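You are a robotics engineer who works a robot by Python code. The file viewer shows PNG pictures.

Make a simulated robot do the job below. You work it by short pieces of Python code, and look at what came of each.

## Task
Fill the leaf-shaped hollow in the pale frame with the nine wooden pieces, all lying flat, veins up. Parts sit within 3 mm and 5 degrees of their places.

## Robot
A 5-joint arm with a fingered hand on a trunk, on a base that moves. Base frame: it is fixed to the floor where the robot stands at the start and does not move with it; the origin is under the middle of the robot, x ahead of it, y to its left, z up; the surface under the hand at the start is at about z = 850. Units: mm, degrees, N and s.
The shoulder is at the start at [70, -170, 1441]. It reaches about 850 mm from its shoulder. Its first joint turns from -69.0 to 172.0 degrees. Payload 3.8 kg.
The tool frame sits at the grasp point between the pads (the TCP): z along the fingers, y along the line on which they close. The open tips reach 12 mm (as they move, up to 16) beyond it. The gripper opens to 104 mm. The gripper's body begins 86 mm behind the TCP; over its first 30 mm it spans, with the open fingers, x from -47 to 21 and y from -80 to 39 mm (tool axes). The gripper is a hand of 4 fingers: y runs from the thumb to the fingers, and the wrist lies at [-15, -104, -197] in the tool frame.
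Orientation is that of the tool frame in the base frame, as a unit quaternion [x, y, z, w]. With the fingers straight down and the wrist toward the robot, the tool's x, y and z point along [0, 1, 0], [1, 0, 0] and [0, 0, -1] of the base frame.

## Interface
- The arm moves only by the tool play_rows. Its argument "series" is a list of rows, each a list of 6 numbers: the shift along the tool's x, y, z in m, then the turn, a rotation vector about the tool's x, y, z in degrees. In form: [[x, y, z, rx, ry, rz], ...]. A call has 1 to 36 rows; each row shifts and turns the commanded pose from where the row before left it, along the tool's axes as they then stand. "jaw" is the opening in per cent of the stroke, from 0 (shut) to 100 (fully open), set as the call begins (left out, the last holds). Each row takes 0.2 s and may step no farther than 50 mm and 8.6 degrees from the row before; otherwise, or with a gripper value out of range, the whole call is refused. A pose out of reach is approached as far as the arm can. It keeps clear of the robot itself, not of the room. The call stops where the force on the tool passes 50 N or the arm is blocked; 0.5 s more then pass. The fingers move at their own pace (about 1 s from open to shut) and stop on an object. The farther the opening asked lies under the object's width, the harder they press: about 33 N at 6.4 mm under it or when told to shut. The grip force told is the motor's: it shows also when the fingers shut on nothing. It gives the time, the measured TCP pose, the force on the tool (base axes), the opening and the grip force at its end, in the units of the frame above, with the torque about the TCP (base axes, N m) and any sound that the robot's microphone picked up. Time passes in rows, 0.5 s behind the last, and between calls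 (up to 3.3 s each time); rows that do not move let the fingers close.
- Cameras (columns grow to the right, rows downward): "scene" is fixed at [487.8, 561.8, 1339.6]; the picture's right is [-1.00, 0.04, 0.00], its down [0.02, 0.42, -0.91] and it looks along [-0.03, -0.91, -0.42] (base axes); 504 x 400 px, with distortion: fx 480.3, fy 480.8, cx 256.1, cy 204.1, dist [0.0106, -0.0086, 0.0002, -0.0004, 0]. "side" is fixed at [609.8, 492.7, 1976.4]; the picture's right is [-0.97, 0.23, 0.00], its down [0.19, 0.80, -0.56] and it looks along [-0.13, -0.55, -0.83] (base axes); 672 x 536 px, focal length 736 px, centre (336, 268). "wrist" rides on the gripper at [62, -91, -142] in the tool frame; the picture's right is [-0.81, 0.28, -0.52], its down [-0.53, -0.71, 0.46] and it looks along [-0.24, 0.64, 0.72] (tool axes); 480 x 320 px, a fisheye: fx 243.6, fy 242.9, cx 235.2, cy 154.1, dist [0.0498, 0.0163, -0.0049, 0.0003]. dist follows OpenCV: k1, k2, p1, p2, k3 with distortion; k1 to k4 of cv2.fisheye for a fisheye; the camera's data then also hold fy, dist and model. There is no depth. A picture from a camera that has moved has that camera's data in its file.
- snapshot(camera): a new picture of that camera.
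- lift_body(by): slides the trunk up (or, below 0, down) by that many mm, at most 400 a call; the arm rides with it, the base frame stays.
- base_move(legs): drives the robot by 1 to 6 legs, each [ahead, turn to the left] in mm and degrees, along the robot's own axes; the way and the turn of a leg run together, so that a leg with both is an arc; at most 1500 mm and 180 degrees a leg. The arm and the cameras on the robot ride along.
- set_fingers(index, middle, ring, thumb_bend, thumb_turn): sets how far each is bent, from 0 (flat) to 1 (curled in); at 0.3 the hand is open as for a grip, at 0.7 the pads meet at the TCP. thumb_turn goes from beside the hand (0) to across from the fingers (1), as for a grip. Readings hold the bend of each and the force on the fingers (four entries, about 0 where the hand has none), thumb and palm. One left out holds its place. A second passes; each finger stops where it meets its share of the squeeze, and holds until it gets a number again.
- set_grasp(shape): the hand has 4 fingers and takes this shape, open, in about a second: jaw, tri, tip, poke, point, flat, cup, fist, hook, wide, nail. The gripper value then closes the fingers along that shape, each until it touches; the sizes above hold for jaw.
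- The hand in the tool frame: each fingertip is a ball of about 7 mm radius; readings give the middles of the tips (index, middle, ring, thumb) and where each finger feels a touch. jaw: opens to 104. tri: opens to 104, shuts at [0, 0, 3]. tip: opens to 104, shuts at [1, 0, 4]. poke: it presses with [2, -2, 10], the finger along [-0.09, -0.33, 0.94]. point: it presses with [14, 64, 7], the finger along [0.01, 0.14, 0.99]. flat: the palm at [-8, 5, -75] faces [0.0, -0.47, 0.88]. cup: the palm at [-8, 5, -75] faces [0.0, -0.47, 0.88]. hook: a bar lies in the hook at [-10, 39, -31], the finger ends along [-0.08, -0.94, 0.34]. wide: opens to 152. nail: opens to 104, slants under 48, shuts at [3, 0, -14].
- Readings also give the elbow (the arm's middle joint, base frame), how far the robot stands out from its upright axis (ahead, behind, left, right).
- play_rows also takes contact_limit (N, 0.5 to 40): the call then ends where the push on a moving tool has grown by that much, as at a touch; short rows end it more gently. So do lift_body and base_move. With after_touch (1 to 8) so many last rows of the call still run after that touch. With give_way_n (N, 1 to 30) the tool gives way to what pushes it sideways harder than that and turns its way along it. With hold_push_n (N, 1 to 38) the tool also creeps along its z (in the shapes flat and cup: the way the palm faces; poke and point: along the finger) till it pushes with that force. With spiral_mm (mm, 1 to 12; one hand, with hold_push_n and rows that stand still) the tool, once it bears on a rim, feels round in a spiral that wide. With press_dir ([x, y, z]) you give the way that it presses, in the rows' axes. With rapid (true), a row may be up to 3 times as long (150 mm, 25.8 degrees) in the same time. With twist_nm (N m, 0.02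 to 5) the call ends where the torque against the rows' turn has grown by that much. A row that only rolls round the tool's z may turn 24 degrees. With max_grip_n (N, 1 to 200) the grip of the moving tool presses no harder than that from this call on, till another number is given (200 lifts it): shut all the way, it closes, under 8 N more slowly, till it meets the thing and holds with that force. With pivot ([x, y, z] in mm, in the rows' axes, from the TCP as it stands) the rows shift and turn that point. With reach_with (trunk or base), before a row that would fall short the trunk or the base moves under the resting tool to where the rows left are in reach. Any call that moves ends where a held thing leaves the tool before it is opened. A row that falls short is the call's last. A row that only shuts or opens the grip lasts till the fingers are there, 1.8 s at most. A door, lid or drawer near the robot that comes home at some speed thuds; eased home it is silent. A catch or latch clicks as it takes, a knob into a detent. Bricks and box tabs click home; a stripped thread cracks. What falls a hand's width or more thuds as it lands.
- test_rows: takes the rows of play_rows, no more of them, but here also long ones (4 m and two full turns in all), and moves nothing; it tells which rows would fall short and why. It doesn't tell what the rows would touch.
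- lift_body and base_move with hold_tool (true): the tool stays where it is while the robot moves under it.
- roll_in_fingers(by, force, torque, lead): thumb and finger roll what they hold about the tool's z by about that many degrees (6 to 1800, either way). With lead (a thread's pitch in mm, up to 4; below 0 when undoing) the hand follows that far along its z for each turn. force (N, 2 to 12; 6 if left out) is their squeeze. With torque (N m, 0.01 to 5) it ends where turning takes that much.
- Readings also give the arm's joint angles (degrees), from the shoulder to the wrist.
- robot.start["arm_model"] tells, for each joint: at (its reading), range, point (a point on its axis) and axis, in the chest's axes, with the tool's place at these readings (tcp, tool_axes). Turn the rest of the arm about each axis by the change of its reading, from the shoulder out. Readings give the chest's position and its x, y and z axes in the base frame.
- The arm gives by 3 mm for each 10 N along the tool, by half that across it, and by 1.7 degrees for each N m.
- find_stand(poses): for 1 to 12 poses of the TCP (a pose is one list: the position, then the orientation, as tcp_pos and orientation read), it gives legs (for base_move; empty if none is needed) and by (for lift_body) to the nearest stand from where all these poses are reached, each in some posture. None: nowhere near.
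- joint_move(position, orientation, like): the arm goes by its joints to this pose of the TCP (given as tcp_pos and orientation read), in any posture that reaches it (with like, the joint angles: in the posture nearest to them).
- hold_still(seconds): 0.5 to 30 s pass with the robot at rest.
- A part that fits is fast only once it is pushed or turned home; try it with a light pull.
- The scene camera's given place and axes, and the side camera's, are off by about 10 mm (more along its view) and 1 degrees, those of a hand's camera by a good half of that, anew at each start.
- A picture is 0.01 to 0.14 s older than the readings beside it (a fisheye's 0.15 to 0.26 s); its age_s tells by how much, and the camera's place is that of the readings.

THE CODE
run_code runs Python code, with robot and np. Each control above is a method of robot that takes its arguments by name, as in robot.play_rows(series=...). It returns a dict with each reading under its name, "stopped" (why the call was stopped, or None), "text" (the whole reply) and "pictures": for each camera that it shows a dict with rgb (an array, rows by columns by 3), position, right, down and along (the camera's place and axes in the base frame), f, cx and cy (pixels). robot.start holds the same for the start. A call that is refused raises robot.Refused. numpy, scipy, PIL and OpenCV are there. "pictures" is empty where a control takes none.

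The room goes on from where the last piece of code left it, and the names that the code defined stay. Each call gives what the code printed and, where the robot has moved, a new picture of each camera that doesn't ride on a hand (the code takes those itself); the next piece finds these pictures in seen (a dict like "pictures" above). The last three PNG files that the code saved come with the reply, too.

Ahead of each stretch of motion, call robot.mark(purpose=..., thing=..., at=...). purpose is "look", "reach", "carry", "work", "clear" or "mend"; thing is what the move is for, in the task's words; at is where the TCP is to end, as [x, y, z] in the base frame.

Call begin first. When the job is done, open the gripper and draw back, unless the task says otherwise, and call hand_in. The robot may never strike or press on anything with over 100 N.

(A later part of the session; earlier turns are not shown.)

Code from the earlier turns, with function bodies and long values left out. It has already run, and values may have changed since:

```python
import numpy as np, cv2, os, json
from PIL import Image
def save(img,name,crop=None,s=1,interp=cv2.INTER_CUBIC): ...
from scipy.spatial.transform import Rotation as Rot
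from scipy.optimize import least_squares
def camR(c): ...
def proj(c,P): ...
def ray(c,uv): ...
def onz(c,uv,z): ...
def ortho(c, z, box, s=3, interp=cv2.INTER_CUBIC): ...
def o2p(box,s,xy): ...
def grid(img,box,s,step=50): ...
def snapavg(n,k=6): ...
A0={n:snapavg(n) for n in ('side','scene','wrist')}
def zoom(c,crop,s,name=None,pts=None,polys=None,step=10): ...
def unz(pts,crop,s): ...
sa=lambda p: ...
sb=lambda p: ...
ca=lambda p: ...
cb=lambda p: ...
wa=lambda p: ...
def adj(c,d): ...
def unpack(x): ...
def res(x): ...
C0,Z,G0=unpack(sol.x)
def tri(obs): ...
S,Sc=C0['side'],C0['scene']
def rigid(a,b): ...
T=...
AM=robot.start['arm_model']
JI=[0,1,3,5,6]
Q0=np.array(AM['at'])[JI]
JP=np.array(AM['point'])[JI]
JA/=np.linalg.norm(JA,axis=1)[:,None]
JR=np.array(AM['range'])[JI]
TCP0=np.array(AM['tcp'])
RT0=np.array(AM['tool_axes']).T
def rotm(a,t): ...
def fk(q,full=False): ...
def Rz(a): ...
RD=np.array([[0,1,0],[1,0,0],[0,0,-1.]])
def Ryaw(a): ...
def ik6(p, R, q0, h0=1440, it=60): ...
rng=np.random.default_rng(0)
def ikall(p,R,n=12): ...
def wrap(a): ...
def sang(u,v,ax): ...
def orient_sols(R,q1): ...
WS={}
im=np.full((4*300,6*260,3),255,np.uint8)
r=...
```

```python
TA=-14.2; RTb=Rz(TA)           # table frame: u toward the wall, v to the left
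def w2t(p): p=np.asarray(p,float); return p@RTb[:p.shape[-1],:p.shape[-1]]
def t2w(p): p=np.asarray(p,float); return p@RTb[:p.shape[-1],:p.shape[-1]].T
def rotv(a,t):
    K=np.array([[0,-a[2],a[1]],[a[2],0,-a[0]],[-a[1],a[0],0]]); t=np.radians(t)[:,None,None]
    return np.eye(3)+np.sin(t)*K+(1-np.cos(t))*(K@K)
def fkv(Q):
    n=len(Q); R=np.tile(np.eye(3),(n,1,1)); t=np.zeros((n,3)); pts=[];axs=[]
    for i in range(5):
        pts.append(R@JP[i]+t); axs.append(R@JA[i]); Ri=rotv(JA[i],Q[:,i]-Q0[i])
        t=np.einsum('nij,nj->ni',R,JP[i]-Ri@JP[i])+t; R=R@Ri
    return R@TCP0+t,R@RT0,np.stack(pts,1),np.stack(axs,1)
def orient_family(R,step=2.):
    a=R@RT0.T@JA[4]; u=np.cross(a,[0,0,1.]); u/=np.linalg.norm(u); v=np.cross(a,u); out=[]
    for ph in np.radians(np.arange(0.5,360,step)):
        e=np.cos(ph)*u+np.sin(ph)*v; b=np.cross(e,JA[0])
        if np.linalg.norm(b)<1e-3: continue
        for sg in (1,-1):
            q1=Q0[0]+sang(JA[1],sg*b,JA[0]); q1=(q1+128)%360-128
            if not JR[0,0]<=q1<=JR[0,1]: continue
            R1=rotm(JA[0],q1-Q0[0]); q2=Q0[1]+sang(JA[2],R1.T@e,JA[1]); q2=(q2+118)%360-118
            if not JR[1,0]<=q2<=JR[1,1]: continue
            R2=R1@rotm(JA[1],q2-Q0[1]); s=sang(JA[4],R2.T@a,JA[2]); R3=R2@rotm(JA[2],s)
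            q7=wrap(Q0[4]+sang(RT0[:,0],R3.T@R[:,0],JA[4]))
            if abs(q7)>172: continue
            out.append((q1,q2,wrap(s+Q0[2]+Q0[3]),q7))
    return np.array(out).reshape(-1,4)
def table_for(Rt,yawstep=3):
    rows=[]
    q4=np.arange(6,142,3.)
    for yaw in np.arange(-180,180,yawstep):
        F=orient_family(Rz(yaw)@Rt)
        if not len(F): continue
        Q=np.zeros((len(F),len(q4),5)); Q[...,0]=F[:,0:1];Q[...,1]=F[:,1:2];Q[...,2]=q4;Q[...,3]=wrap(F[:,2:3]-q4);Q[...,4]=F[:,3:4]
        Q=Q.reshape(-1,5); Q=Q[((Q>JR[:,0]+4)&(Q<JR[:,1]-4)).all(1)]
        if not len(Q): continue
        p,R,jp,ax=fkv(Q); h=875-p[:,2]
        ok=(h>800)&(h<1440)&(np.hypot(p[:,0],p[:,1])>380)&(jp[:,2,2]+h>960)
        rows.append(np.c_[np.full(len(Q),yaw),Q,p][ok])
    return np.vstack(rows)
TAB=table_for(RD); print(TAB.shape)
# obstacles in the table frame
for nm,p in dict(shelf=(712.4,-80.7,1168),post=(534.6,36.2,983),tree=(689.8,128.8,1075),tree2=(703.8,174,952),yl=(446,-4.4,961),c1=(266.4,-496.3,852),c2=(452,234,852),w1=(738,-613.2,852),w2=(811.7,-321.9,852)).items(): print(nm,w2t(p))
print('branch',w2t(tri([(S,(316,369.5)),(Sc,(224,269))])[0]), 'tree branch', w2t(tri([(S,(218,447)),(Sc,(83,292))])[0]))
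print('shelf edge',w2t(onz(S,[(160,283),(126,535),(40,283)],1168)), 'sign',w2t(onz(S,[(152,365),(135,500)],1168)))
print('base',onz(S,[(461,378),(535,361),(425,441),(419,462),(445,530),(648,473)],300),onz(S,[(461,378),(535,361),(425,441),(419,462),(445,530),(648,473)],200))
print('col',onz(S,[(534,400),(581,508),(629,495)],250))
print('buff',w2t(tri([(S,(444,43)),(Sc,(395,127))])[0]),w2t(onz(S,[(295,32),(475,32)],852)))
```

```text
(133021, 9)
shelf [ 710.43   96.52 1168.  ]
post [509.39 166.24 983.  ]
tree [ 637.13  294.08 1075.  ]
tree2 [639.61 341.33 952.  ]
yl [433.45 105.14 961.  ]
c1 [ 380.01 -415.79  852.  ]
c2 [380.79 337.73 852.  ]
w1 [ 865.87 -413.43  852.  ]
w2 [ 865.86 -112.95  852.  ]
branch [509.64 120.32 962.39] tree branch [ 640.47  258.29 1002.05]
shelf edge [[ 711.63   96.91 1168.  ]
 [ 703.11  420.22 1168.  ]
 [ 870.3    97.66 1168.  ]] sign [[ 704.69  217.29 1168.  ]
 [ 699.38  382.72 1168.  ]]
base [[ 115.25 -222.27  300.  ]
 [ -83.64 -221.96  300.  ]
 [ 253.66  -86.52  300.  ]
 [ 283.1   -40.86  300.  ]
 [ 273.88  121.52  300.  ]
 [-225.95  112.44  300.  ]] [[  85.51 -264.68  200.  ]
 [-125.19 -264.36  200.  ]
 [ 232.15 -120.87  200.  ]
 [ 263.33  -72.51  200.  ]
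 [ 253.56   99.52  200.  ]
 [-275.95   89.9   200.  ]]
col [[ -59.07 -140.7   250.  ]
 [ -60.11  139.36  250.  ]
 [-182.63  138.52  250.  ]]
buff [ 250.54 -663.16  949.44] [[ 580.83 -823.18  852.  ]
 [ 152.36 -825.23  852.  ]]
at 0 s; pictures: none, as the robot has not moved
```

```python
def dbox(P,lo,hi):
    d=np.maximum(np.maximum(np.array(lo)-P,P-np.array(hi)),0); return np.linalg.norm(d,axis=-1)
def dseg(P,a,b):
    a=np.array(a,float);b=np.array(b,float); t=np.clip((P-a)@(b-a)/((b-a)@(b-a)),0,1); return np.linalg.norm(P-a-t[...,None]*(b-a),axis=-1)
def obst(P,table=True):   # table-frame points -> clearance
    d=[866-P[...,0], dbox(P,(706,95,1148),(900,900,1170)), dbox(P,(698,205,1105),(712,400,1170)), dbox(P,(730,250,1170),(900,900,1450)),
       dseg(P,(637,320,860),(637,294,1075))-22, dseg(P,(640,300,940),(640,258,1002))-14, dseg(P,(509,166,860),(509,166,978))-15, dseg(P,(509,160,910),(509,122,958))-11,
       dbox(P,(420,90,850),(450,400,965)), dbox(P,(405,70,850),(530,500,875)), dbox(P,(200,-700,850),(380,-440,900)), dbox(P,(210,-700,850),(290,-620,955)), dbox(P,(140,-950,850),(590,-820,1130)),
       dbox(P,(-400,-950,850),(60,-700,1200)), P[...,1]+940]
    if table: d+= [dbox(P,(380,-1000,800),(900,1000,872)), dbox(P,(-1500,-1000,800),(900,-415,852))]
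    return np.min(d,0)
HS=np.array([[-15,-104,-197,52],[62,-91,-142,28],[-12,-70,-150,45],[-10,-25,-110,48],[-12,15,-85,40],[-11,35,-50,32],[0,-40,-50,22]],float)
def spheres(Q):
    p,R,jp,ax=fkv(Q); out=[];rad=[]
    for a,b,r,n in ((1,2,62,6),(2,3,55,6),(3,4,52,2)):
        for t in np.linspace(0,1,n): out.append(jp[:,a]*(1-t)+jp[:,b]*t); rad.append(r)
    for s in HS: out.append(p+R@s[:3]); rad.append(s[3])
    return np.stack(out,1),np.array(rad),p,R
def place_body(P,base,h):  # local -> table frame ; base (n,3) = u,v,heading
    th=np.radians(base[:,2])[:,None]; c,s=np.cos(th),np.sin(th)
    return np.stack([base[:,0:1]+c*P[...,0]-s*P[...,1],base[:,1:2]+s*P[...,0]+c*P[...,1],P[...,2]+h[:,None]],-1)
def clear(Q,base,h):
    P,rad,_,_=spheres(Q); W=place_body(P,base,h); d=obst(W)-rad; d[:,-2:]=obst(W[:,-2:],False)-rad[-2:]
    # self: forearm / hand against chest and column
    ds=np.minimum(dbox(P[:,5:],(-190,-140,-2000),(-60,140,100)),dbox(P[:,5:],(-60,-110,-300),(170,110,120)))-rad[5:]
    return np.minimum(d.min(1),ds.min(1))
def stands(p,psi,TAB=TAB,umax=80,z=875):
    th=wrap(psi-TAB[:,0]); c,s=np.cos(np.radians(th)),np.sin(np.radians(th))
    bu=p[0]-(c*TAB[:,6]-s*TAB[:,7]); bv=p[1]-(s*TAB[:,6]+c*TAB[:,7])
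    ok=(bu<umax)&(bu>-150)&(bv>-105)&(bv<450)
    B=np.c_[bu,bv,th][ok]; Q=TAB[ok,1:6]; h=z-TAB[ok,8]
    if not len(B): return np.zeros((0,10))
    cl=clear(Q,B,h); return np.c_[B,h,Q,cl][cl>12]
def ang(v): return np.degrees(np.arctan2(v[1],v[0]))
def grip_half(g,f=.35):
    m=(g[3]-g[0]); m/=np.linalg.norm(m); o=g[1]+f*(g[2]-g[1]); ft=g[0]+m*((o-g[0])@m)
    return (o+ft)/2,ang(o-ft)
def grip_edges(g,i,j,f=.5):
    a,b=g[i],g[(i+1)%len(g)]; c,d=g[j],g[(j+1)%len(g)]
    u=(b-a)/np.linalg.norm(b-a)-(d-c)/np.linalg.norm(d-c); u/=np.linalg.norm(u)
    lo=max(a@u,d@u);hi=min(b@u,c@u); s=lo+f*(hi-lo)
    p1=a+(b-a)*(s-a@u)/((b-a)@u); p2=c+(d-c)*(s-c@u)/((d-c)@u); return (p1+p2)/2,ang(p1-p2)
opts={}
for k in T:
    if k in 'GP': gs=[lambda g:grip_edges(g,1,4),lambda g:grip_edges(g,2,5),lambda g:grip_edges(g,0,3)]
    elif k=='S': gs=[lambda g:grip_edges(g,1,3,.3)]
    else: gs=[grip_half]
    for gi,gf in enumerate(gs):
        p,a=gf(w2t(G0[k])); p2,a2=gf(w2t(T[k]))
        for fl in (0,180):
            A=stands(p,a+fl);B=stands(p2,a2+fl); opts[k,gi,fl]=(p,wrap(a+fl),p2,wrap(a2+fl),A,B)
            print(k,gi,fl,p.round(0),round(float(wrap(a+fl))),'->',p2.round(0),round(float(wrap(a2+fl))),len(A),len(B))
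```

```text
O1 0 0 [762. -12.] 72 -> [ 741. -205.] -92 9038 4422
O1 0 180 [762. -12.] -108 -> [ 741. -205.] 88 0 2861
R2 0 0 [626.  24.] 103 -> [ 743. -177.] 88 13007 3331
R2 0 180 [626.  24.] -77 -> [ 743. -177.] -92 3601 4450
Y2 0 0 [ 425. -139.] 7 -> [ 723. -233.] 34 19226 12285
Y2 0 180 [ 425. -139.] -173 -> [ 723. -233.] -146 514 0
R1 0 0 [ 638. -374.] 91 -> [ 699. -243.] -146 2023 356
R1 0 180 [ 638. -374.] -89 -> [ 699. -243.] 34 6415 13570
Y1 0 0 [ 472. -351.] -65 -> [ 723. -144.] -31 8744 9249
Y1 0 180 [ 472. -351.] 115 -> [ 723. -144.] 149 1399 0
O2 0 0 [625. 139.] 49 -> [ 695. -140.] 148 21636 200
O2 0 180 [625. 139.] -131 -> [ 695. -140.] -32 0 9177
G 0 0 [740. 105.] -14 -> [ 658. -233.] 149 8316 18
G 0 180 [740. 105.] 166 -> [ 658. -233.] -31 0 9639
G 1 0 [739. 105.] 28 -> [ 660. -233.] -169 19383 21
G 1 180 [739. 105.] -152 -> [ 660. -233.] 11 0 19411
G 2 0 [741.  99.] -56 -> [ 659. -228.] 108 0 2446
G 2 180 [741.  99.] 124 -> [ 659. -228.] -72 0 7977
P 0 0 [ 508. -224.] -34 -> [ 657. -149.] -147 12323 729
P 0 180 [ 508. -224.] 146 -> [ 657. -149.] 33 81 19668
P 1 0 [ 507. -222.] -75 -> [ 658. -149.] 172 5876 0
P 1 180 [ 507. -222.] 105 -> [ 658. -149.] -8 5163 13958
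P 2 0 [ 513. -220.] 10 -> [ 658. -155.] -103 22642 4845
P 2 180 [ 513. -220.] -170 -> [ 658. -155.] 77 470 10891
S 0 0 [507. -13.] 22 -> [ 634. -191.] -88 19701 6455
S 0 180 [507. -13.] -158 -> [ 634. -191.] 92 530 7602
at 0 s; pictures: none, as the robot has not moved
```

```python
def plotsets(items,name):
    n=len(items); cols=6; W,H=260,250; im=np.full((-(-n//cols)*H*1,cols*W,3),255,np.uint8)
    for i,(nm,A) in enumerate(items):
        ox,oy=(i%cols)*W,(i//cols)*H; cv2.rectangle(im,(ox,oy),(ox+W-1,oy+H-1),(0,0,0),1)
        f=lambda v,th:(int(ox+195-v/2.5),int(oy+170-th*1.0))
        for th in (-45,0,45,90,135): cv2.line(im,f(450,th),f(-105,th),(200,200,200),1); cv2.putText(im,str(th),f(-105,th),0,.35,(0,0,0),1)
        for v in (0,100,200,300,400): cv2.line(im,f(v,-60),f(v,150),(200,200,200),1)
        for a in A[A[:,0]>30]:
            t=np.clip((a[3]-900)/550,0,1); cv2.circle(im,f(a[1],a[2]),1,(int(255*t),int(200*(a[5]<60)),int(255*(1-t))),-1)
        cv2.putText(im,nm,(ox+5,oy+15),0,.5,(0,0,0),1)
    Image.fromarray(im).save(name)
it=[]
for key in [('O1',0,0),('R2',0,0),('R2',0,180),('Y2',0,0),('R1',0,180),('Y1',0,0),('O2',0,0),('G',0,0),('G',1,0),('P',0,0),('P',1,180),('P',2,0),('S',0,0)]:
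    o=opts[key]; it+=[(f'{key} pick {o[1]:.0f}',o[4]),(f'{key} place {o[3]:.0f}',o[5])]
plotsets(it,'a.png')
TABS={(0,0):TAB}
for tx,ty in ((0,20),(0,-20),(10,0),(-10,0),(0,35),(0,-35)):
    TABS[tx,ty]=table_for(RD@Rot.from_euler('XY',[tx,ty],degrees=True).as_matrix())
    for key,o in opts.items():
        if key[0] in ('G','O2'):
            a,b=len(stands(o[0],o[1],TABS[tx,ty])),len(stands(o[2],o[3],TABS[tx,ty]))
            if a and b: print(tx,ty,key,round(float(o[1])),round(float(o[3])),a,b)
```

```text
0 20 ('G', 1, 0) 28 -169 17177 362
0 20 ('G', 2, 0) -56 108 6581 399
0 -20 ('G', 2, 180) 124 -72 8543 5341
10 0 ('G', 1, 0) 28 -169 6676 292
10 0 ('G', 2, 180) 124 -72 1553 8020
-10 0 ('G', 0, 0) -14 149 16339 51
0 35 ('G', 1, 0) 28 -169 11618 485
0 -35 ('O2', 0, 180) -131 -32 1 7594
0 -35 ('G', 1, 0) 28 -169 21140 11
0 -35 ('G', 2, 180) 124 -72 10583 2787
at 0 s; pictures: a.png
```

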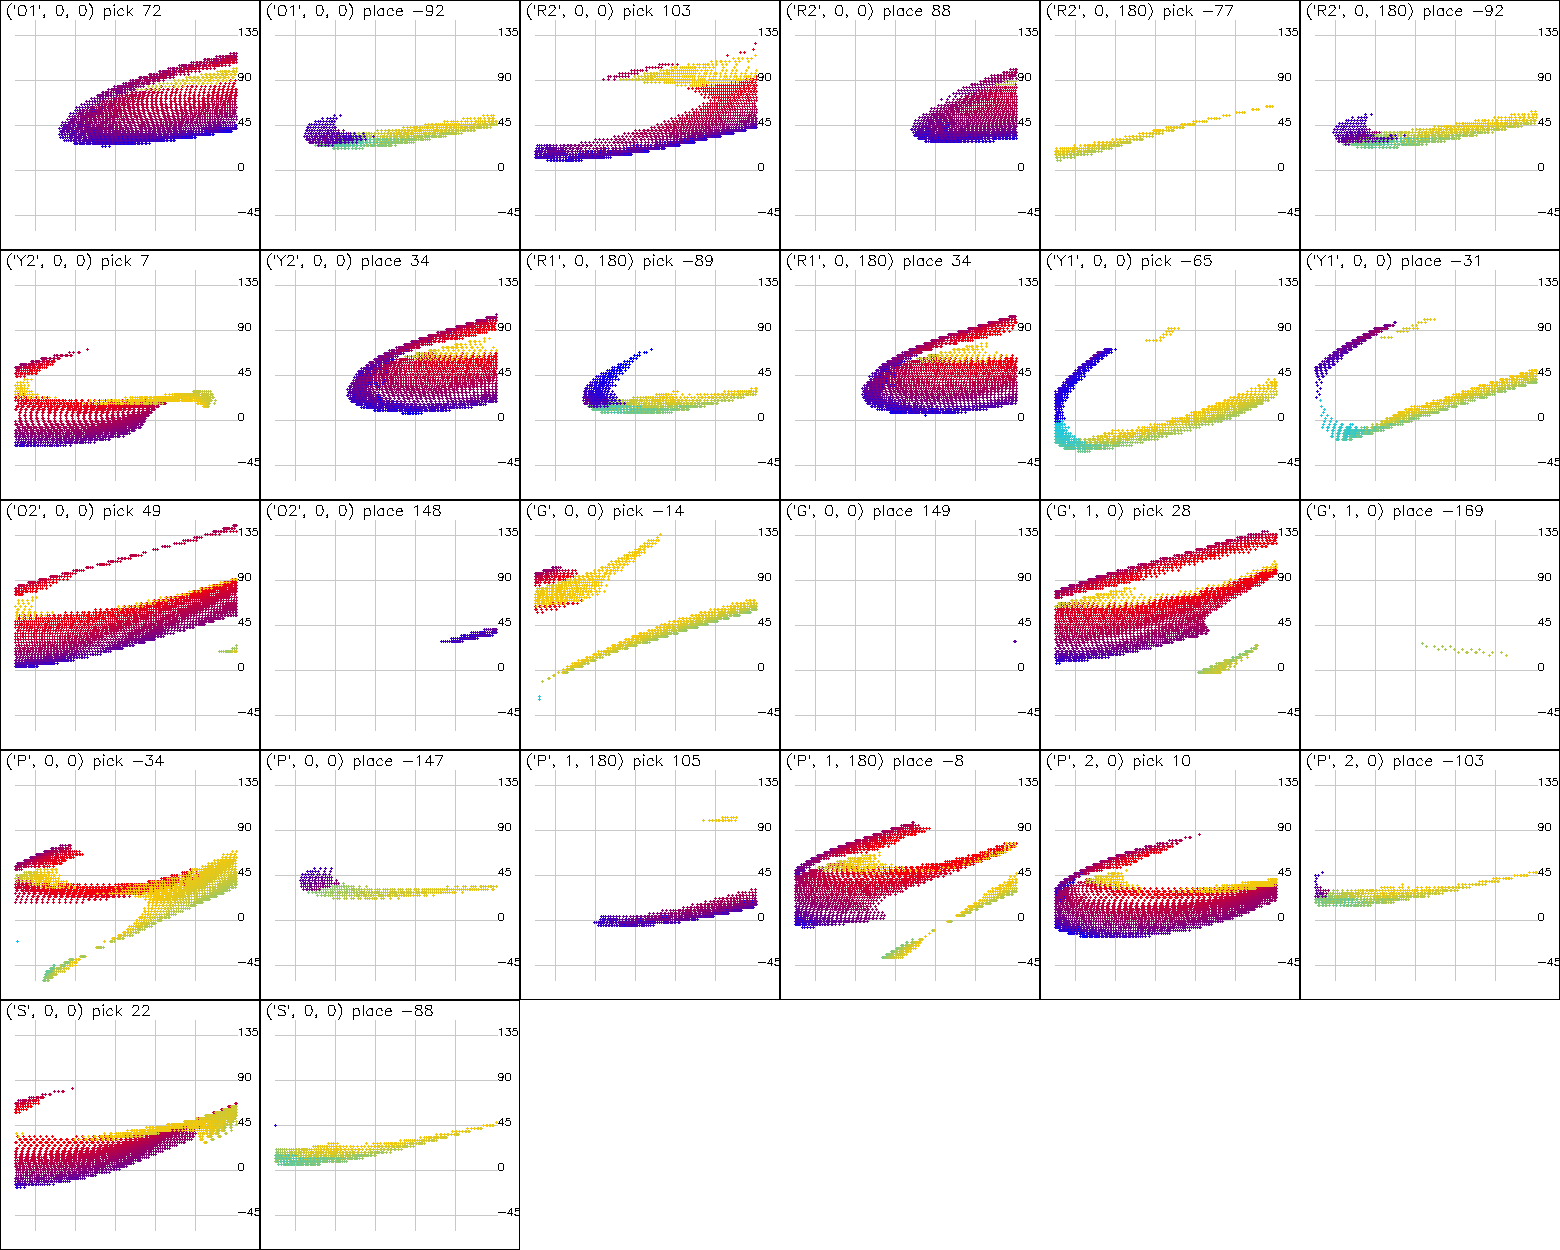

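```python
def rows_from(poses):
    out=[]
    for (p0,R0),(p1,R1) in zip(poses[:-1],poses[1:]):
        out.append(np.r_[R0.T@(p1-p0)/1000,Rot.from_matrix(R0.T@R1).as_rotvec(degrees=True)].tolist())
    return out
for dz in (1,2,3,4,6,10):
    print(dz,robot.test_rows(series=[[0,0,dz/1000,0,0,0]])['text'][:130].split('\n')[0])
for rx in (1,2,3,5,8):
    print('rx',rx,robot.test_rows(series=[[0,0,0,rx,0,0]])['text'][:130].split('\n')[0])
for qg in ([-20,60,60,-30,60],[20,20,70,-60,20],[-50,120,80,30,130],[20,10,60,-80,-30],[-40,135,70,70,150]):
    qs=np.linspace(Q0,qg,25); ps=[fk(q) for q in qs]
    r=robot.test_rows(series=rows_from(ps)); print(qg,ps[-1][0],r['text'][:330])
```

```text
1 every row is in reach
2 every row is in reach
3 every row is in reach
4 would fall short: row 1 (row 1: the arm can't take that pose from this posture; short by 3.0 mm and 0.0 degrees; no clear posture 
6 would fall short: row 1 (row 1: the arm can't take that pose from this posture; short by 5.0 mm and 0.0 degrees; no clear posture 
10 would fall short: row 1 (row 1: the arm can't take that pose from this posture; short by 9.0 mm and 0.0 degrees; no clear posture 
rx 1 every row is in reach
rx 2 every row is in reach
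rx 3 every row is in reach
rx 5 every row is in reach
rx 8 every row is in reach
[-20, 60, 60, -30, 60] [ 283.37 -756.54 -484.98] every row is in reach
fingertips at the last pose, as now bent (base frame): [[330.0, -791.0, 962.0], [320.0, -802.0, 969.0], [310.0, -811.0, 980.0], [238.0, -721.0, 943.0]]
[20, 20, 70, -60, 20] [ 572.22 -379.36 -512.81] every row is in reach
fingertips at the last pose, as now bent (base frame): [[627.0, -398.0, 922.0], [621.0, -414.0, 924.0], [615.0, -429.0, 930.0], [519.0, -355.0, 928.0]]
[-50, 120, 80, 30, 130] [ 498.2  -446.7  -291.95] every row is in reach
fingertips at the last pose, as now bent (base frame): [[555.0, -437.0, 1141.0], [556.0, -452.0, 1134.0], [557.0, -470.0, 1132.0], [439.0, -450.0, 1156.0]]
[20, 10, 60, -80, -30] [ 445.92 -295.6  -596.8 ] every row is in reach
fingertips at the last pose, as now bent (base frame): [[482.0, -277.0, 804.0], [490.0, -292.0, 805.0], [500.0, -306.0, 810.0], [402.0, -312.0, 882.0]]
[-40, 135, 70, 70, 150] [ 496.3  -364.02 -111.54] every row is in reach
fingertips at the last pose, as now bent (base frame): [[546.0, -341.0, 1309.0], [547.0, -355.0, 1298.0], [549.0, -371.0, 1292.0], [444.0, -381.0, 1351.0]]
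at 0 s; pictures: scene, side
```

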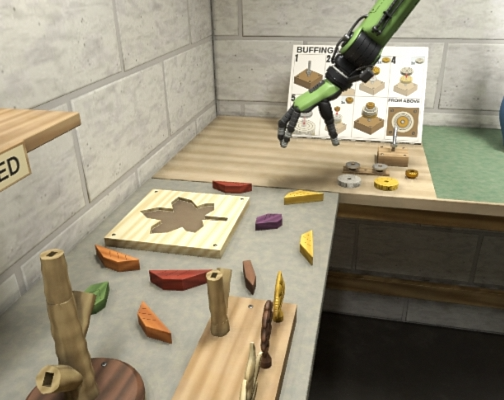

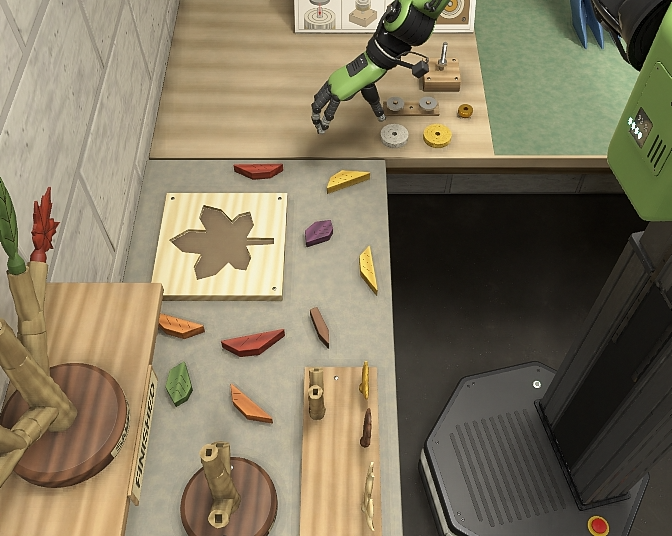

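```python
def jac(q):
    pp,RR,pts,axs=fk(q,True); J=np.zeros((6,5)); J[:3]=np.cross(axs,pp-pts).T*np.pi/180; J[3:]=axs.T; return J
U,s_,Vt=np.linalg.svd(jac(Q0)); print(s_,U[:,-1])
def ik5(p,R,q0,w=(10,10,10)):
    f=lambda q:(lambda pp,RR:np.r_[pp-p,np.array(w)*Rot.from_matrix(R.T@RR).as_rotvec(degrees=True)])(*fk(q))
    s=least_squares(f,np.clip(q0,JR[:,0]+.01,JR[:,1]-.01),bounds=(JR[:,0],JR[:,1])); e=f(s.x); e[3:]/=w; return s.x,e
for d in ([0,0,10,0,0,0],[0,0,-10,0,0,0],[0,0,0,8,0,0],[0,0,0,-8,0,0],[0,0,0,0,8,0],[0,0,0,0,-8,0],[0,0,0,0,0,15],[0,0,0,0,0,-15],[0,0,0,0,0,-5],[0,0,0,0,0,-7]):
    print(d,ik5(TCP0+RT0@d[:3],RT0@Rot.from_rotvec(d[3:],degrees=True).as_matrix(),Q0))
    print('    ',robot.test_rows(series=[list(np.r_[np.array(d[:3])/1000,d[3:]])])['text'][:130].split('\n')[0])
qg=np.array([20,20,70,-60,20.]); base_rows=rows_from([fk(q) for q in np.linspace(Q0,qg,25)]); pg,Rg=fk(qg)
print(np.linalg.svd(jac(qg))[0][:,-1])
for d in ([0,0,10,0,0,0],[5,0,0,0,0,0],[10,0,0,0,0,0],[30,0,0,0,0,0],[0,30,0,0,0,0],[0,0,0,8,0,0],[0,0,0,0,2,0],[0,0,0,0,5,0],[0,0,0,0,0,2],[0,0,0,0,0,5],[0,0,0,0,0,15]):
    print(d,ik5(pg+Rg@d[:3],Rg@Rot.from_rotvec(d[3:],degrees=True).as_matrix(),qg))
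    print('    ',robot.test_rows(series=base_rows+[list(np.r_[np.array(d[:3])/1000,d[3:]])])['text'][:130].split('\n')[0])
```

```text
[10.95  9.77  1.42  0.53  0.5 ] [ 0.43  0.02 -0.57  0.1   0.69  0.09]
[0, 0, 10, 0, 0, 0] (array([-52.91,  85.42,  97.22,  -7.25,  85.43]), array([-4.76, -0.17,  6.27, -0.09, -0.01,  0.01]))
     would fall short: row 1 (row 1: the arm can't take that pose from this posture; short by 9.0 mm and 0.0 degrees; no clear posture 
[0, 0, -10, 0, 0, 0] (array([-53.07,  87.74,  97.44,  -7.43,  87.74]), array([ 4.76,  0.2 , -6.32,  0.07,  0.01, -0.01]))
     would fall short: row 1 (row 1: the arm can't take that pose from this posture; short by 10.0 mm and 0.0 degrees; no clear posture
[0, 0, 0, 8, 0, 0] (array([-61.01,  99.46,  96.54,  -6.56,  99.46]), array([-1.15, -0.02,  2.08,  0.01, -0.01,  0.01]))
     every row is in reach
[0, 0, 0, -8, 0, 0] (array([-45.29,  74.68,  94.88,  -4.79,  74.68]), array([ 8.57, -0.22, -8.75,  0.26,  0.08, -0.05]))
     would fall short: row 1 (row 1: the arm can't take that pose from this posture; short by 1.0 mm and 7.0 degrees; no clear posture 
[0, 0, 0, 0, 8, 0] (array([-53.08,  86.53,  91.92,   4.43,  91.34]), array([-2.26,  0.27,  3.07, -0.04, -0.03,  0.02]))
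     would fall short: row 1 (row 1: the arm can't take that pose from this posture; short by 1.0 mm and 4.0 degrees; no clear posture 
[0, 0, 0, 0, -8, 0] (array([-52.21,  85.48, 102.79, -19.19,  80.62]), array([-0.94, -0.18,  1.16, -0.02,  0.01, -0.  ]))
     every row is in reach
[0, 0, 0, 0, 0, 15] (array([-53.4 ,  86.64, 102.85, -21.82,  98.67]), array([-1.16, -0.23,  1.51, -0.02,  0.01, -0.01]))
     every row is in reach
[0, 0, 0, 0, 0, -15] (array([-54.11,  88.76,  92.21,   6.69,  76.67]), array([-3.  ,  0.34,  4.18, -0.03, -0.05,  0.03]))
     would fall short: row 1 (row 1: the arm can't take that pose from this posture; short by 2.0 mm and 8.0 degrees; no clear posture 
[0, 0, 0, 0, 0, -5] (array([-53.25,  87.14,  95.56,  -2.56,  83.14]), array([-0.61,  0.01,  0.82, -0.01, -0.  ,  0.  ]))
     every row is in reach
[0, 0, 0, 0, 0, -7] (array([-53.38,  87.41,  94.86,  -0.67,  81.8 ]), array([-0.97,  0.03,  1.31, -0.01, -0.01,  0.01]))
     every row is in reach
[-0.03 -0.07  0.03  0.88 -0.02  0.47]
[0, 0, 10, 0, 0, 0] (array([ 20.02,  19.9 ,  68.  , -58.01,  19.98]), array([-0.3 , -0.75,  0.29,  0.03,  0.08, -0.05]))
     every row is in reach
[5, 0, 0, 0, 0, 0] (array([ 20.18,  19.74,  69.89, -60.05,  19.91]), array([-0.73, -1.81,  0.68,  0.07,  0.19, -0.13]))
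     every row is in reach
[10, 0, 0, 0, 0, 0] (array([ 20.37,  19.49,  69.78, -60.09,  19.81]), array([-1.45, -3.64,  1.33,  0.13,  0.39, -0.26]))
     every row is in reach
[30, 0, 0, 0, 0, 0] (array([ 21.15,  18.47,  69.18, -60.16,  19.44]), array([ -4.24, -11.  ,   3.78,   0.39,   1.16,  -0.79]))
     would fall short: row 25 (row 25: the arm can't take that pose from this posture; short by 22.0 mm and 1.0 degrees; the last pose 
[0, 30, 0, 0, 0, 0] (array([ 26.4 ,  19.72,  59.69, -55.71,  17.81]), array([-0.06, -0.12,  0.05,  0.  ,  0.01, -0.01]))
     every row is in reach
[0, 0, 0, 8, 0, 0] (array([ 26.68,  18.38,  61.88, -65.9 ,  17.59]), array([ 4.45,  7.67, -2.79, -0.22, -0.89,  0.6 ]))
     would fall short: row 25 (row 25: the arm can't take that pose from this posture; short by 2.0 mm and 4.0 degrees; no clear postur
[0, 0, 0, 0, 2, 0] (array([ 19.97,  19.41,  69.76, -59.23,  21.07]), array([ 2.66,  6.91, -2.53, -0.27, -0.73,  0.49]))
     every row is in reach
[0, 0, 0, 0, 5, 0] (array([ 19.77,  18.56,  69.6 , -58.07,  22.74]), array([ 6.12, 17.36, -6.06, -0.76, -1.79,  1.22]))
     would fall short: row 25 (row 25: the arm can't take that pose from this posture; short by 1.0 mm and 5.0 degrees; no clear postur
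[0, 0, 0, 0, 0, 2] (array([ 19.83,  20.53,  70.35, -60.58,  21.78]), array([-1.95, -4.61,  1.8 ,  0.19,  0.49, -0.33]))
     every row is in reach
[0, 0, 0, 0, 0, 5] (array([ 19.57,  21.31,  70.92, -61.54,  24.45]), array([ -5.07, -11.34,   4.62,   0.52,   1.19,  -0.81]))
     would fall short: row 25 (row 25: the arm can't take that pose from this posture; short by 3.0 mm and 3.0 degrees; the last pose i
[0, 0, 0, 0, 0, 15] (array([ 18.61,  23.84,  73.15, -65.51,  33.43]), array([-17.24, -31.98,  14.76,   2.02,   3.2 ,  -2.17]))
     would fall short: row 25 (row 25: the arm can't take that pose from this posture; short by 2.0 mm and 14.0 degrees; no clear postu
at 0 s; pictures: scene, side
```

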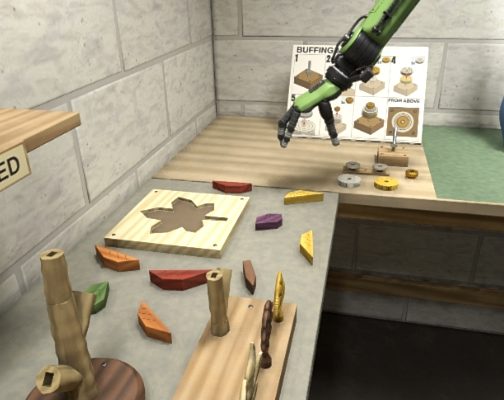

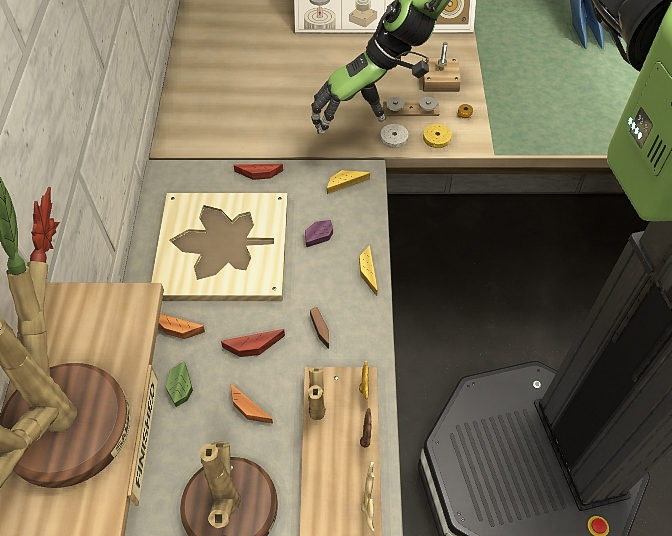

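```python
from scipy.spatial import cKDTree
def ikv(P,R,Q,it=12):
    # P (n,2) local xy, R (n,3,3); free height
    Q=Q.copy()
    for i in range(it):
        p,RR,pts,axs=fkv(Q)
        e=np.c_[P-p[:,:2],5*Rot.from_matrix(R@RR.transpose(0,2,1)).as_rotvec(degrees=True)]
        Jf=np.cross(axs,p[:,None]-pts).transpose(0,2,1)*np.pi/180
        J=np.concatenate([Jf[:,:2],5*axs.transpose(0,2,1)],1)
        d=np.linalg.solve(J.transpose(0,2,1)@J+1e-4*np.eye(5),(J.transpose(0,2,1)@e[...,None]))[...,0]
        d*=np.minimum(1,8/np.maximum(np.abs(d).max(1),1e-9))[:,None]; Q+=d
    Ji=np.linalg.pinv(J)
    sens=np.linalg.norm(Ji[:,:,:2],axis=2).max(1); hs=np.linalg.norm(np.einsum('nj,njk->nk',Jf[:,2],Ji[:,:,:2]),axis=1)
    return Q,np.linalg.norm(e,axis=1),p[:,2],sens,hs
def feat(yaw,x,y): return np.c_[400*np.cos(np.radians(yaw)),400*np.sin(np.radians(yaw)),x,y]
KD={k:cKDTree(feat(t[:,0],t[:,6],t[:,7])) for k,t in TABS.items()}
def tiltR(t): return RD@Rot.from_euler('XY',t,degrees=True).as_matrix()
def family(p,psi,b,ths=np.arange(-10,100,2.),z=875,tilt=(0,0),mincl=15,tk=None):
    ths=np.asarray(ths,float); d=np.array(p[:2])-b; c,s=np.cos(np.radians(ths)),np.sin(np.radians(ths))
    Pl=np.c_[c*d[0]+s*d[1],-s*d[0]+c*d[1]]; yl=psi-ths; tk=tk or (tilt if tilt in KD else (0,0))
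    dist,idx=KD[tk].query(feat(yl,Pl[:,0],Pl[:,1]),k=60); idx=idx[:,::5]; dist=dist[:,::5]
    n=idx.shape[1]; I=np.repeat(np.arange(len(ths)),n); ok=dist.ravel()<70; I=I[ok]
    if not len(I): return np.zeros((0,13))
    Q,e,pz,sens,hs=ikv(Pl[I],rotv(np.array([0,0,1.]),yl[I])@tiltR(tilt),TABS[tk][idx.ravel()[ok],1:6])
    mg=np.minimum(Q-JR[:,0],JR[:,1]-Q).min(1); h=z-pz
    ok=(e<.05)&(mg>4)&(h<1465)&(h>850)
    O=np.c_[np.tile(b,(len(I),1)),ths[I],h,Q,np.zeros(len(I)),mg,sens,hs][ok]
    if not len(O): return O
    _,ui=np.unique(np.c_[O[:,2],O[:,4:6]].round(0),axis=0,return_index=True); O=O[ui]
    O[:,9]=clear(O[:,4:9],O[:,:3],O[:,3]); return O[O[:,9]>mincl]
def grip_pts(g,i,f,j,f2):
    n=len(g); p1=g[i]+f*(g[(i+1)%n]-g[i]); p2=g[j]+f2*(g[(j+1)%n]-g[j]); return (p1+p2)/2,ang(p1-p2)
cands={}
def addc(name,k,gf,fl,skew=0,tilt=(0,0)):
    p,a=gf(w2t(G0[k])); p2,a2=gf(w2t(T[k])); cands[name]=(k,p,float(wrap(a+fl+skew)),p2,float(wrap(a2+fl+skew)),tilt)
gh=lambda g:grip_half(g,.45)
for k,fl in (('Y2',0),('R1',180),('O1',0),('R2',0),('R2',180),('Y1',0),('O2',0)): addc(f'{k}_{fl}',k,gh,fl)
addc('O2_sk','O2',gh,0,-8)
addc('G2','G',lambda g:grip_pts(g,0,.75,3,.75),180); addc('G2t','G',lambda g:grip_pts(g,0,.8,3,.8),180,0,(0,-20))
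addc('P0','P',lambda g:grip_edges(g,1,4,.5),0); addc('P0sk','P',lambda g:grip_edges(g,1,4,.5),0,8); addc('P1','P',lambda g:grip_edges(g,2,5),180); addc('P2','P',lambda g:grip_pts(g,0,.75,3,.75),0)
addc('S','S',lambda g:grip_edges(g,1,3,.3),0)
def summ(F):
    if not len(F): return '---'
    s=''
    for br,m in (('lo',F[:,5]<60),('hi',F[:,5]>=60)):
        f=F[m]
        if len(f):
            b=f[np.argmax(np.minimum(f[:,10],25)-10*f[:,11]-3*f[:,12]+.3*np.minimum(f[:,9],40))]
            s+=f'\n      {br} th {f[:,2].min():.0f}..{f[:,2].max():.0f} best th {b[2]:.0f} h {b[3]:.0f} q {b[4:9].round(0)} cl {b[9]:.0f} mg {b[10]:.0f} sens {b[11]:.2f} {b[12]:.1f}'
    return s
b=np.array([70,-20.])
for nm,(k,p,a,p2,a2,tl) in cands.items():
    print(nm,round(a),round(a2),'\n   pick',summ(family(p,a,b,tilt=tl)),'\n   place',summ(family(p2,a2,b,tilt=tl)))
```

```text
Y2_0 7 34 
   pick 
      lo th 14..20 best th 18 h 1340 q [-34.  19. 135. -65.  26.] cl 40 mg 9 sens 0.75 3.5 
   place 
      lo th 62..76 best th 70 h 1448 q [-41.  51.  28.  35.  78.] cl 48 mg 25 sens 0.23 1.2
      hi th 14..94 best th 60 h 1418 q [-47.  62.  52.  21.  82.] cl 48 mg 19 sens 0.21 1.0
R1_180 -89 34 
   pick 
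      lo th 18..26 best th 26 h 1446 q [  7.  36.  60. -81. 106.] cl 48 mg 34 sens 0.35 1.2 
   place 
      lo th 58..76 best th 66 h 1461 q [-42.  51.  36.  30.  75.] cl 48 mg 24 sens 0.22 1.1
      hi th 10..94 best th 56 h 1421 q [-48.  62.  58.  17.  79.] cl 48 mg 18 sens 0.21 0.9
O1_0 72 -92 
   pick 
      lo th 86..96 best th 90 h 1399 q [-47.  56.  26.  51.  69.] cl 48 mg 19 sens 0.26 1.3
      hi th 36..84 best th 40 h 1116 q [-44. 125.  82.  31. 101.] cl 48 mg 22 sens 0.30 1.9 
   place 
      lo th 38..50 best th 46 h 1444 q [ 25.  37.  29. -77. 115.] cl 28 mg 27 sens 0.29 1.4
R2_0 103 88 
   pick 
      lo th 88..98 best th 98 h 1456 q [-56.  47.  43.  51.  43.] cl 48 mg 10 sens 0.23 0.7
      hi th 36..86 best th 40 h 1158 q [-44. 126. 101.  30.  76.] cl 48 mg 21 sens 0.25 1.8 
   place 
      hi th 30..88 best th 34 h 1121 q [-49. 118.  64.  60.  75.] cl 48 mg 17 sens 0.38 2.4
R2_180 -77 -92 
   pick 
      lo th 58..60 best th 60 h 1452 q [   3.   28.   73. -102.  129.] cl 48 mg 13 sens 0.40 1.6 
   place 
      lo th 40..52 best th 48 h 1447 q [ 26.  37.  29. -78. 116.] cl 27 mg 27 sens 0.29 1.4
Y1_0 -65 -31 
   pick 
      lo th 8..32 best th 28 h 1440 q [-35.  42. 102. -76. 115.] cl 48 mg 31 sens 0.35 1.0 
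   place 
      lo th 28..44 best th 44 h 1455 q [ -1.  36.  70. -60.  79.] cl 48 mg 55 sens 0.42 1.0
O2_0 49 148 
   pick 
      lo th 80..82 best th 82 h 1456 q [-43.  53.  85. -19.  78.] cl 23 mg 23 sens 0.47 1.9
      hi th 46..78 best th 78 h 1404 q [-48.  64.  96. -25.  87.] cl 23 mg 18 sens 0.42 1.4 
   place 
      hi th 30..30 best th 30 h 1068 q [-59. 141.  55.  93.  33.] cl 17 mg 6 sens 0.72 5.2
O2_sk 41 140 
   pick 
      lo th 80..80 best th 80 h 1429 q [-44.  57.  93. -30.  87.] cl 15 mg 22 sens 0.80 2.8
      hi th 48..78 best th 78 h 1396 q [-49.  65. 100. -33.  95.] cl 15 mg 17 sens 0.62 1.8 
   place 
      hi th 30..34 best th 34 h 1129 q [-61. 133.  59.  83.  36.] cl 24 mg 5 sens 0.42 2.7
G2 112 -85 
   pick 
      hi th 52..98 best th 54 h 1101 q [-46. 122.  68.  59.  77.] cl 18 mg 20 sens 0.40 2.7 
   place 
      lo th 34..38 best th 38 h 1446 q [  5.  33.  67. -90. 115.] cl 48 mg 25 sens 0.35 1.3
G2t 114 -83 
   pick 
      lo th 92..98 best th 98 h 1412 q [-45.  54.  27.  56.  29.] cl 47 mg 21 sens 0.25 1.2
      hi th 46..90 best th 50 h 1126 q [-41. 119.  86.  33.  59.] cl 47 mg 25 sens 0.28 2.0 
   place 
      lo th 38..42 best th 42 h 1461 q [ 20.  34.  37. -89.  97.] cl 47 mg 26 sens 0.30 1.3
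P0 -34 -147 
   pick 
      lo th 16..42 best th 36 h 1353 q [-44.  53. 125. -80. 108.] cl 48 mg 19 sens 0.34 1.1
      hi th 44..46 best th 44 h 1364 q [-58.  61. 124. -76. 129.] cl 48 mg 8 sens 0.59 1.2 
   place 
      lo th 28..30 best th 30 h 1415 q [ 48.  20.  13. -98. 157.] cl 48 mg 11 sens 0.36 1.6
P0sk -26 -139 
   pick 
      lo th 10..34 best th 30 h 1338 q [-39.  50. 127. -77.  93.] cl 48 mg 17 sens 0.36 1.2
      hi th 36..38 best th 36 h 1340 q [-51.  62. 128. -75. 112.] cl 48 mg 15 sens 0.71 1.3 
   place 
      lo th 32..34 best th 34 h 1440 q [ 43.  23.  15. -94. 152.] cl 48 mg 13 sens 0.33 1.5
P1 105 -8 
   pick 
      hi th 6..18 best th 12 h 1208 q [-53. 130. 106.  36.  50.] cl 48 mg 13 sens 0.23 1.6 
   place 
      lo th 12..60 best th 28 h 1464 q [ -1.  24.  79. -49.  42.] cl 48 mg 47 sens 0.65 2.1
      hi th 60..60 best th 60 h 1400 q [-61.  71.  97. -44. 130.] cl 48 mg 5 sens 1.42 2.6
P2 19 -94 
   pick 
      lo th 32..36 best th 36 h 1451 q [-45.  47.  99. -23.  59.] cl 48 mg 21 sens 0.39 1.8
      hi th 4..30 best th 30 h 1369 q [-50.  64. 115. -33.  73.] cl 48 mg 16 sens 0.41 1.4 
   place 
      lo th 40..42 best th 42 h 1435 q [   9.   30.   67. -100.  124.] cl 48 mg 15 sens 0.37 1.6
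S 22 -88 
   pick 
      lo th 26..50 best th 40 h 1393 q [-27.  22. 119. -58.  34.] cl 48 mg 25 sens 0.67 2.9 
   place 
      lo th 36..40 best th 40 h 1447 q [  2.  31.  73. -97. 121.] cl 48 mg 18 sens 0.37 1.4
at 0 s; pictures: none, as the robot has not moved
```

```python
import time
def pen(F,place):
    return (np.maximum(0,14-F[:,10])*.4+F[:,11]*(6 if place else 3)+F[:,12]*(.6 if place else .3)+np.maximum(0,30-F[:,9])*.15+np.maximum(0,F[:,3]-1440)*(.25 if place else .1))
def tcost(A,B):
    dth=np.abs(A[:,None,2]-B[None,:,2]); dh=np.abs(A[:,None,3]-B[None,:,3]); dq=np.abs(A[:,None,4:9]-B[None,:,4:9]).max(2)
    return (dth>.5)*2.5+dth/12+dh/80+dq/35
alts={'Y2':['Y2_0'],'R1':['R1_180'],'O1':['O1_0'],'R2':['R2_0','R2_180'],'Y1':['Y1_0'],'O2':['O2_0','O2_sk'],'G':['G2'],'P':['P0','P0sk'],'S':['S']}
orders=[['Y2','R1','O1','R2','Y1','O2','G','P','S'],['Y2','R1','G','O1','R2','Y1','O2','P','S'],['O2','Y1','R2','O1','Y2','R1','G','P','S'],['Y1','O2','R2','O1','Y2','R1','G','P','S'],['Y2','R1','O1','R2','G','Y1','O2','P','S']]
def fams(b):
    out={}
    for k,al in alts.items():
        for nm in al:
            _,p,a,p2,a2,tl=cands[nm]; out[nm]=(family(p,a,b,tilt=tl),family(p2,a2,b,tilt=tl))
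    return out
def dp(FM,order,start):
    prev=start[None]; cost=np.zeros(1); paths=[[]]
    for k in order:
        np_,nc,npa=[],[],[]
        for nm in alts[k]:
            A,B=FM[nm]
            if not len(A) or not len(B): continue
            c=cost[:,None]+tcost(prev,A); i=c.argmin(0); ca_=c.min(0)+pen(A,0)
            c=ca_[:,None]+tcost(A,B); j=c.argmin(0); cb_=c.min(0)+pen(B,1)+(2 if 'sk' in nm else 0)
            np_.append(B); nc.append(cb_); npa+=[paths[i[jj]]+[(nm,A[jj],B[m])] for m,jj in enumerate(j)]
        if not np_: return 1e9,k
        prev=np.vstack(np_); cost=np.concatenate(nc); paths=npa
    i=cost.argmin(); return cost[i],paths[i]
st=np.r_[0,0,14,1442,Q0,0,0,0,0]; t0=time.time(); best=[]
for u in (30,55,80):
    for v in (-70,-35,0,35,70):
        FM=fams(np.array([u,v*1.])); r=[dp(FM,o,st) for o in orders]
        print(u,v,[round(x[0]) if x[0]<1e8 else x[1] for x in r]); best+=[(x[0],u,v,x[1]) for x in r]
best.sort(key=lambda x:x[0]); print(time.time()-t0)
def show(pl):
    for nm,A,B in pl:
        for w,b in (('pick ',A),('place',B)): print(f'{nm:7s}{w} th {b[2]:.0f} h {b[3]:.0f} q {b[4:9].round(0)} cl {b[9]:.0f} mg {b[10]:.0f} sens {b[11]:.2f} {b[12]:.1f}')
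print(best[0][:3]); show(best[0][3])
```

```text
30 -70 ['Y2', 'Y2', 'Y2', 'Y2', 'Y2']
30 -35 [173, 188, 179, 169, 176]
30 0 [261, 274, 268, 255, 262]
30 35 ['O2', 'O2', 'O2', 'O2', 'O2']
30 70 ['O2', 'O2', 'O2', 'O2', 'O2']
55 -70 ['Y2', 'Y2', 'Y2', 'Y2', 'Y2']
55 -35 [171, 180, 174, 165, 167]
55 0 [168, 179, 173, 161, 167]
55 35 [181, 193, 187, 175, 182]
55 70 [185, 197, 194, 182, 188]
80 -70 ['Y2', 'Y2', 'Y2', 'Y2', 'Y2']
80 -35 ['Y2', 'Y2', 'Y2', 'Y2', 'Y2']
80 0 [167, 175, 166, 159, 162]
80 35 ['Y2', 'Y2', 'Y2', 'Y2', 'Y2']
80 70 [173, 186, 179, 167, 177]
17.19543719291687
(np.float64(159.4890066191637), 80, 0)
Y1_0   pick  th 14 h 1370 q [-25.  41. 114. -88.  97.] cl 48 mg 27 sens 0.33 1.3
Y1_0   place th 34 h 1379 q [  3.  34.  85. -73.  68.] cl 48 mg 42 sens 0.38 1.5
O2_0   pick  th 48 h 1211 q [-53. 132. 121. -30. 132.] cl 23 mg 13 sens 0.29 0.5
O2_0   place th 28 h 1096 q [-61. 141.  57.  90.  30.] cl 17 mg 5 sens 0.55 3.8
R2_0   pick  th 38 h 1166 q [-45. 125. 102.  29.  74.] cl 48 mg 21 sens 0.24 1.7
R2_0   place th 38 h 1188 q [-54. 109.  62.  57.  68.] cl 48 mg 12 sens 0.30 1.7
O1_0   pick  th 38 h 1121 q [-44. 125.  84.  30.  99.] cl 48 mg 22 sens 0.30 1.9
O1_0   place th 38 h 1366 q [ 21.  37.  58. -98. 110.] cl 28 mg 17 sens 0.38 2.3
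Y2_0   pick  th 18 h 1361 q [-38.  23. 131. -58.  30.] cl 48 mg 13 sens 0.85 3.9
Y2_0   place th 18 h 1152 q [-47. 126.  90.  12. 114.] cl 48 mg 19 sens 0.25 1.3
R1_180 pick  th 18 h 1347 q [ 10.  37.  80. -98.  97.] cl 48 mg 17 sens 0.38 2.0
R1_180 place th 18 h 1181 q [-48. 122.  93.   8. 109.] cl 48 mg 18 sens 0.23 1.1
G2     pick  th 56 h 1171 q [-51. 115.  70.  53.  70.] cl 18 mg 15 sens 0.29 1.7
G2     place th 34 h 1413 q [  4.  34.  76. -96. 112.] cl 48 mg 19 sens 0.35 1.5
P0     pick  th 34 h 1351 q [-47.  56. 126. -78. 111.] cl 48 mg 18 sens 0.43 1.1
P0     place th 28 h 1424 q [ 45.  20.  18. -99. 156.] cl 48 mg 16 sens 0.37 1.7
S      pick  th 38 h 1413 q [-28.  21. 116. -53.  32.] cl 48 mg 28 sens 0.80 3.4
S      place th 38 h 1445 q [  0.  31.  76. -96. 120.] cl 48 mg 19 sens 0.37 1.4
at 0 s; pictures: none, as the robot has not moved
```

```python
LOG=[]; ST={}
def upd(r,tag=''):
    ST['r']=r; ST['p']=np.array(r['tcp_pos'],float); ST['R']=Rot.from_quat(r['orientation']).as_matrix()
    ST['qm']=np.array(r['joint angles'],float)[JI]; ch=np.array(r['chest position'],float); ax=np.array(r['chest axes'],float)
    ST['h']=ch[2]; ST['b']=np.r_[w2t(ch[:2]),ang(ax[0])-TA]; ST['ch']=ch; ST['Rc']=ax.T
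    LOG.append((tag,r)); return r
def brief(r=None):
    r=r or ST['r']; Rt=RTb.T@ST['R']; tl=Rot.from_matrix(Ryaw(ang(Rt[:,1])).T@Rt).as_rotvec(degrees=True)
    print('t',r['clock'],'stop',r['stopped'],'| tcp(t)',w2t(ST['p']).round(1),'yaw %.2f'%ang(Rt[:,1]),'tilt',tl[:2].round(2),'| q',ST['qm'],'h',ST['h'],'b',ST['b'].round(2),'| F',r['contact_force'],'gap',r['finger_gap'],'grip',r['grasp_force'])
    for k in r:
        if 'sound' in k or 'heard' in k: print('   SOUND',k,r[k])
upd(robot.start); ST['q']=Q0.copy()
y1=t2w(cands['Y1_0'][1])
robot.mark(purpose='reach',thing='yellow piece',at=[float(y1[0]),float(y1[1]),870.])
r=upd(robot.set_grasp(shape='tip'),'tip'); print(r['text'])
r=upd(robot.base_move(legs=[[36,-22],[37,22]]),'base'); print(r['text']); brief()
PICS={}
def pic(name,k=3):
    c=snapavg('wrist',k); c['r']=ST['r']; c['p']=ST['p'].copy(); c['R']=ST['R'].copy(); c['q']=ST['q'].copy(); c['b']=ST['b'].copy(); c['h']=ST['h']; PICS[name]=c; return c
c=dict(A0['wrist']); c['r']=robot.start; c['p']=np.array(robot.start['tcp_pos']); c['R']=Rot.from_quat(robot.start['orientation']).as_matrix(); PICS['start']=c
zoom(pic('w1'),(0,0,480,320),2.5,'a.png',step=50);
```

```text
clock: 0.9
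tcp_pos: [348.8, -486.8, 980.0]
orientation: [0.707, 0.707, -0.001, 0.0]
contact_force: [0.0, -0.6, -1.6]
torque: [-0.01, 0.02, 0.03]
finger_gap: 103.0
grasp_force: 0.0
shape: tip
bend: [0.31, 0.9, 0.92, 0.3, 0.97]
finger forces: [0.0, 0.1, 0.0, 0.1, 0.0, 0.0]
fingertips: [[1.2, 57.9, 3.4], [-8.9, -3.2, -43.0], [-25.0, -6.7, -50.4], [0.5, -58.8, 1.8]]
joint angles: [-53.0, 86.6, 0.0, 97.3, 0.0, -7.4, 86.6]
elbow: [71.6, -510.4, 1404.9]
trunk travel left (down, up): [-894.0, 46.0]
robot x, y, heading: [2.0, 0.5, -0.2]
stands out: [415.0, 272.0, 309.0, 575.0]
chest position: [-0.2, 0.1, 1441.9]
chest axes: [[1.0, 0.0, 0.0], [0.0, 1.0, 0.0003], [0.0, -0.0003, 1.0]]
clock: 4.0
tcp_pos: [421.3, -500.3, 980.8]
orientation: [0.706, 0.709, 0.0, 0.0]
contact_force: [-0.2, -0.1, -0.6]
torque: [-0.01, 0.01, -0.02]
finger_gap: 104.1
grasp_force: 0.0
shape: tip
bend: [0.3, 0.93, 0.95, 0.3, 0.97]
finger forces: [0.0, 0.1, 0.1, 0.0, 0.0, 0.0]
fingertips: [[-0.5, 57.9, 1.4], [-9.5, -2.9, -47.7], [-24.9, -6.9, -55.2], [-0.2, -59.9, 2.4]]
joint angles: [-53.0, 86.6, 0.0, 97.4, 0.0, -7.4, 86.6]
elbow: [144.5, -520.3, 1406.2]
trunk travel left (down, up): [-894.0, 46.0]
robot x, y, heading: [72.6, -12.0, 0.2]
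stands out: [416.0, 272.0, 309.0, 575.0]
chest position: [71.6, -14.4, 1441.6]
chest axes: [[1.0, 0.0034, -0.0005], [-0.0034, 1.0, 0.0001], [0.0005, -0.0001, 1.0]]
t 4.0 stop None | tcp(t) [ 531.2 -381.7  980.8] yaw 14.44 tilt [0. 0.] | q [-53.   86.6  97.4  -7.4  86.6] h 1441.6 b [72.94  3.6  14.39] | F [-0.2, -0.1, -0.6] gap 104.1 grip 0.0
at 4 s; pictures: scene, side, a.png
```

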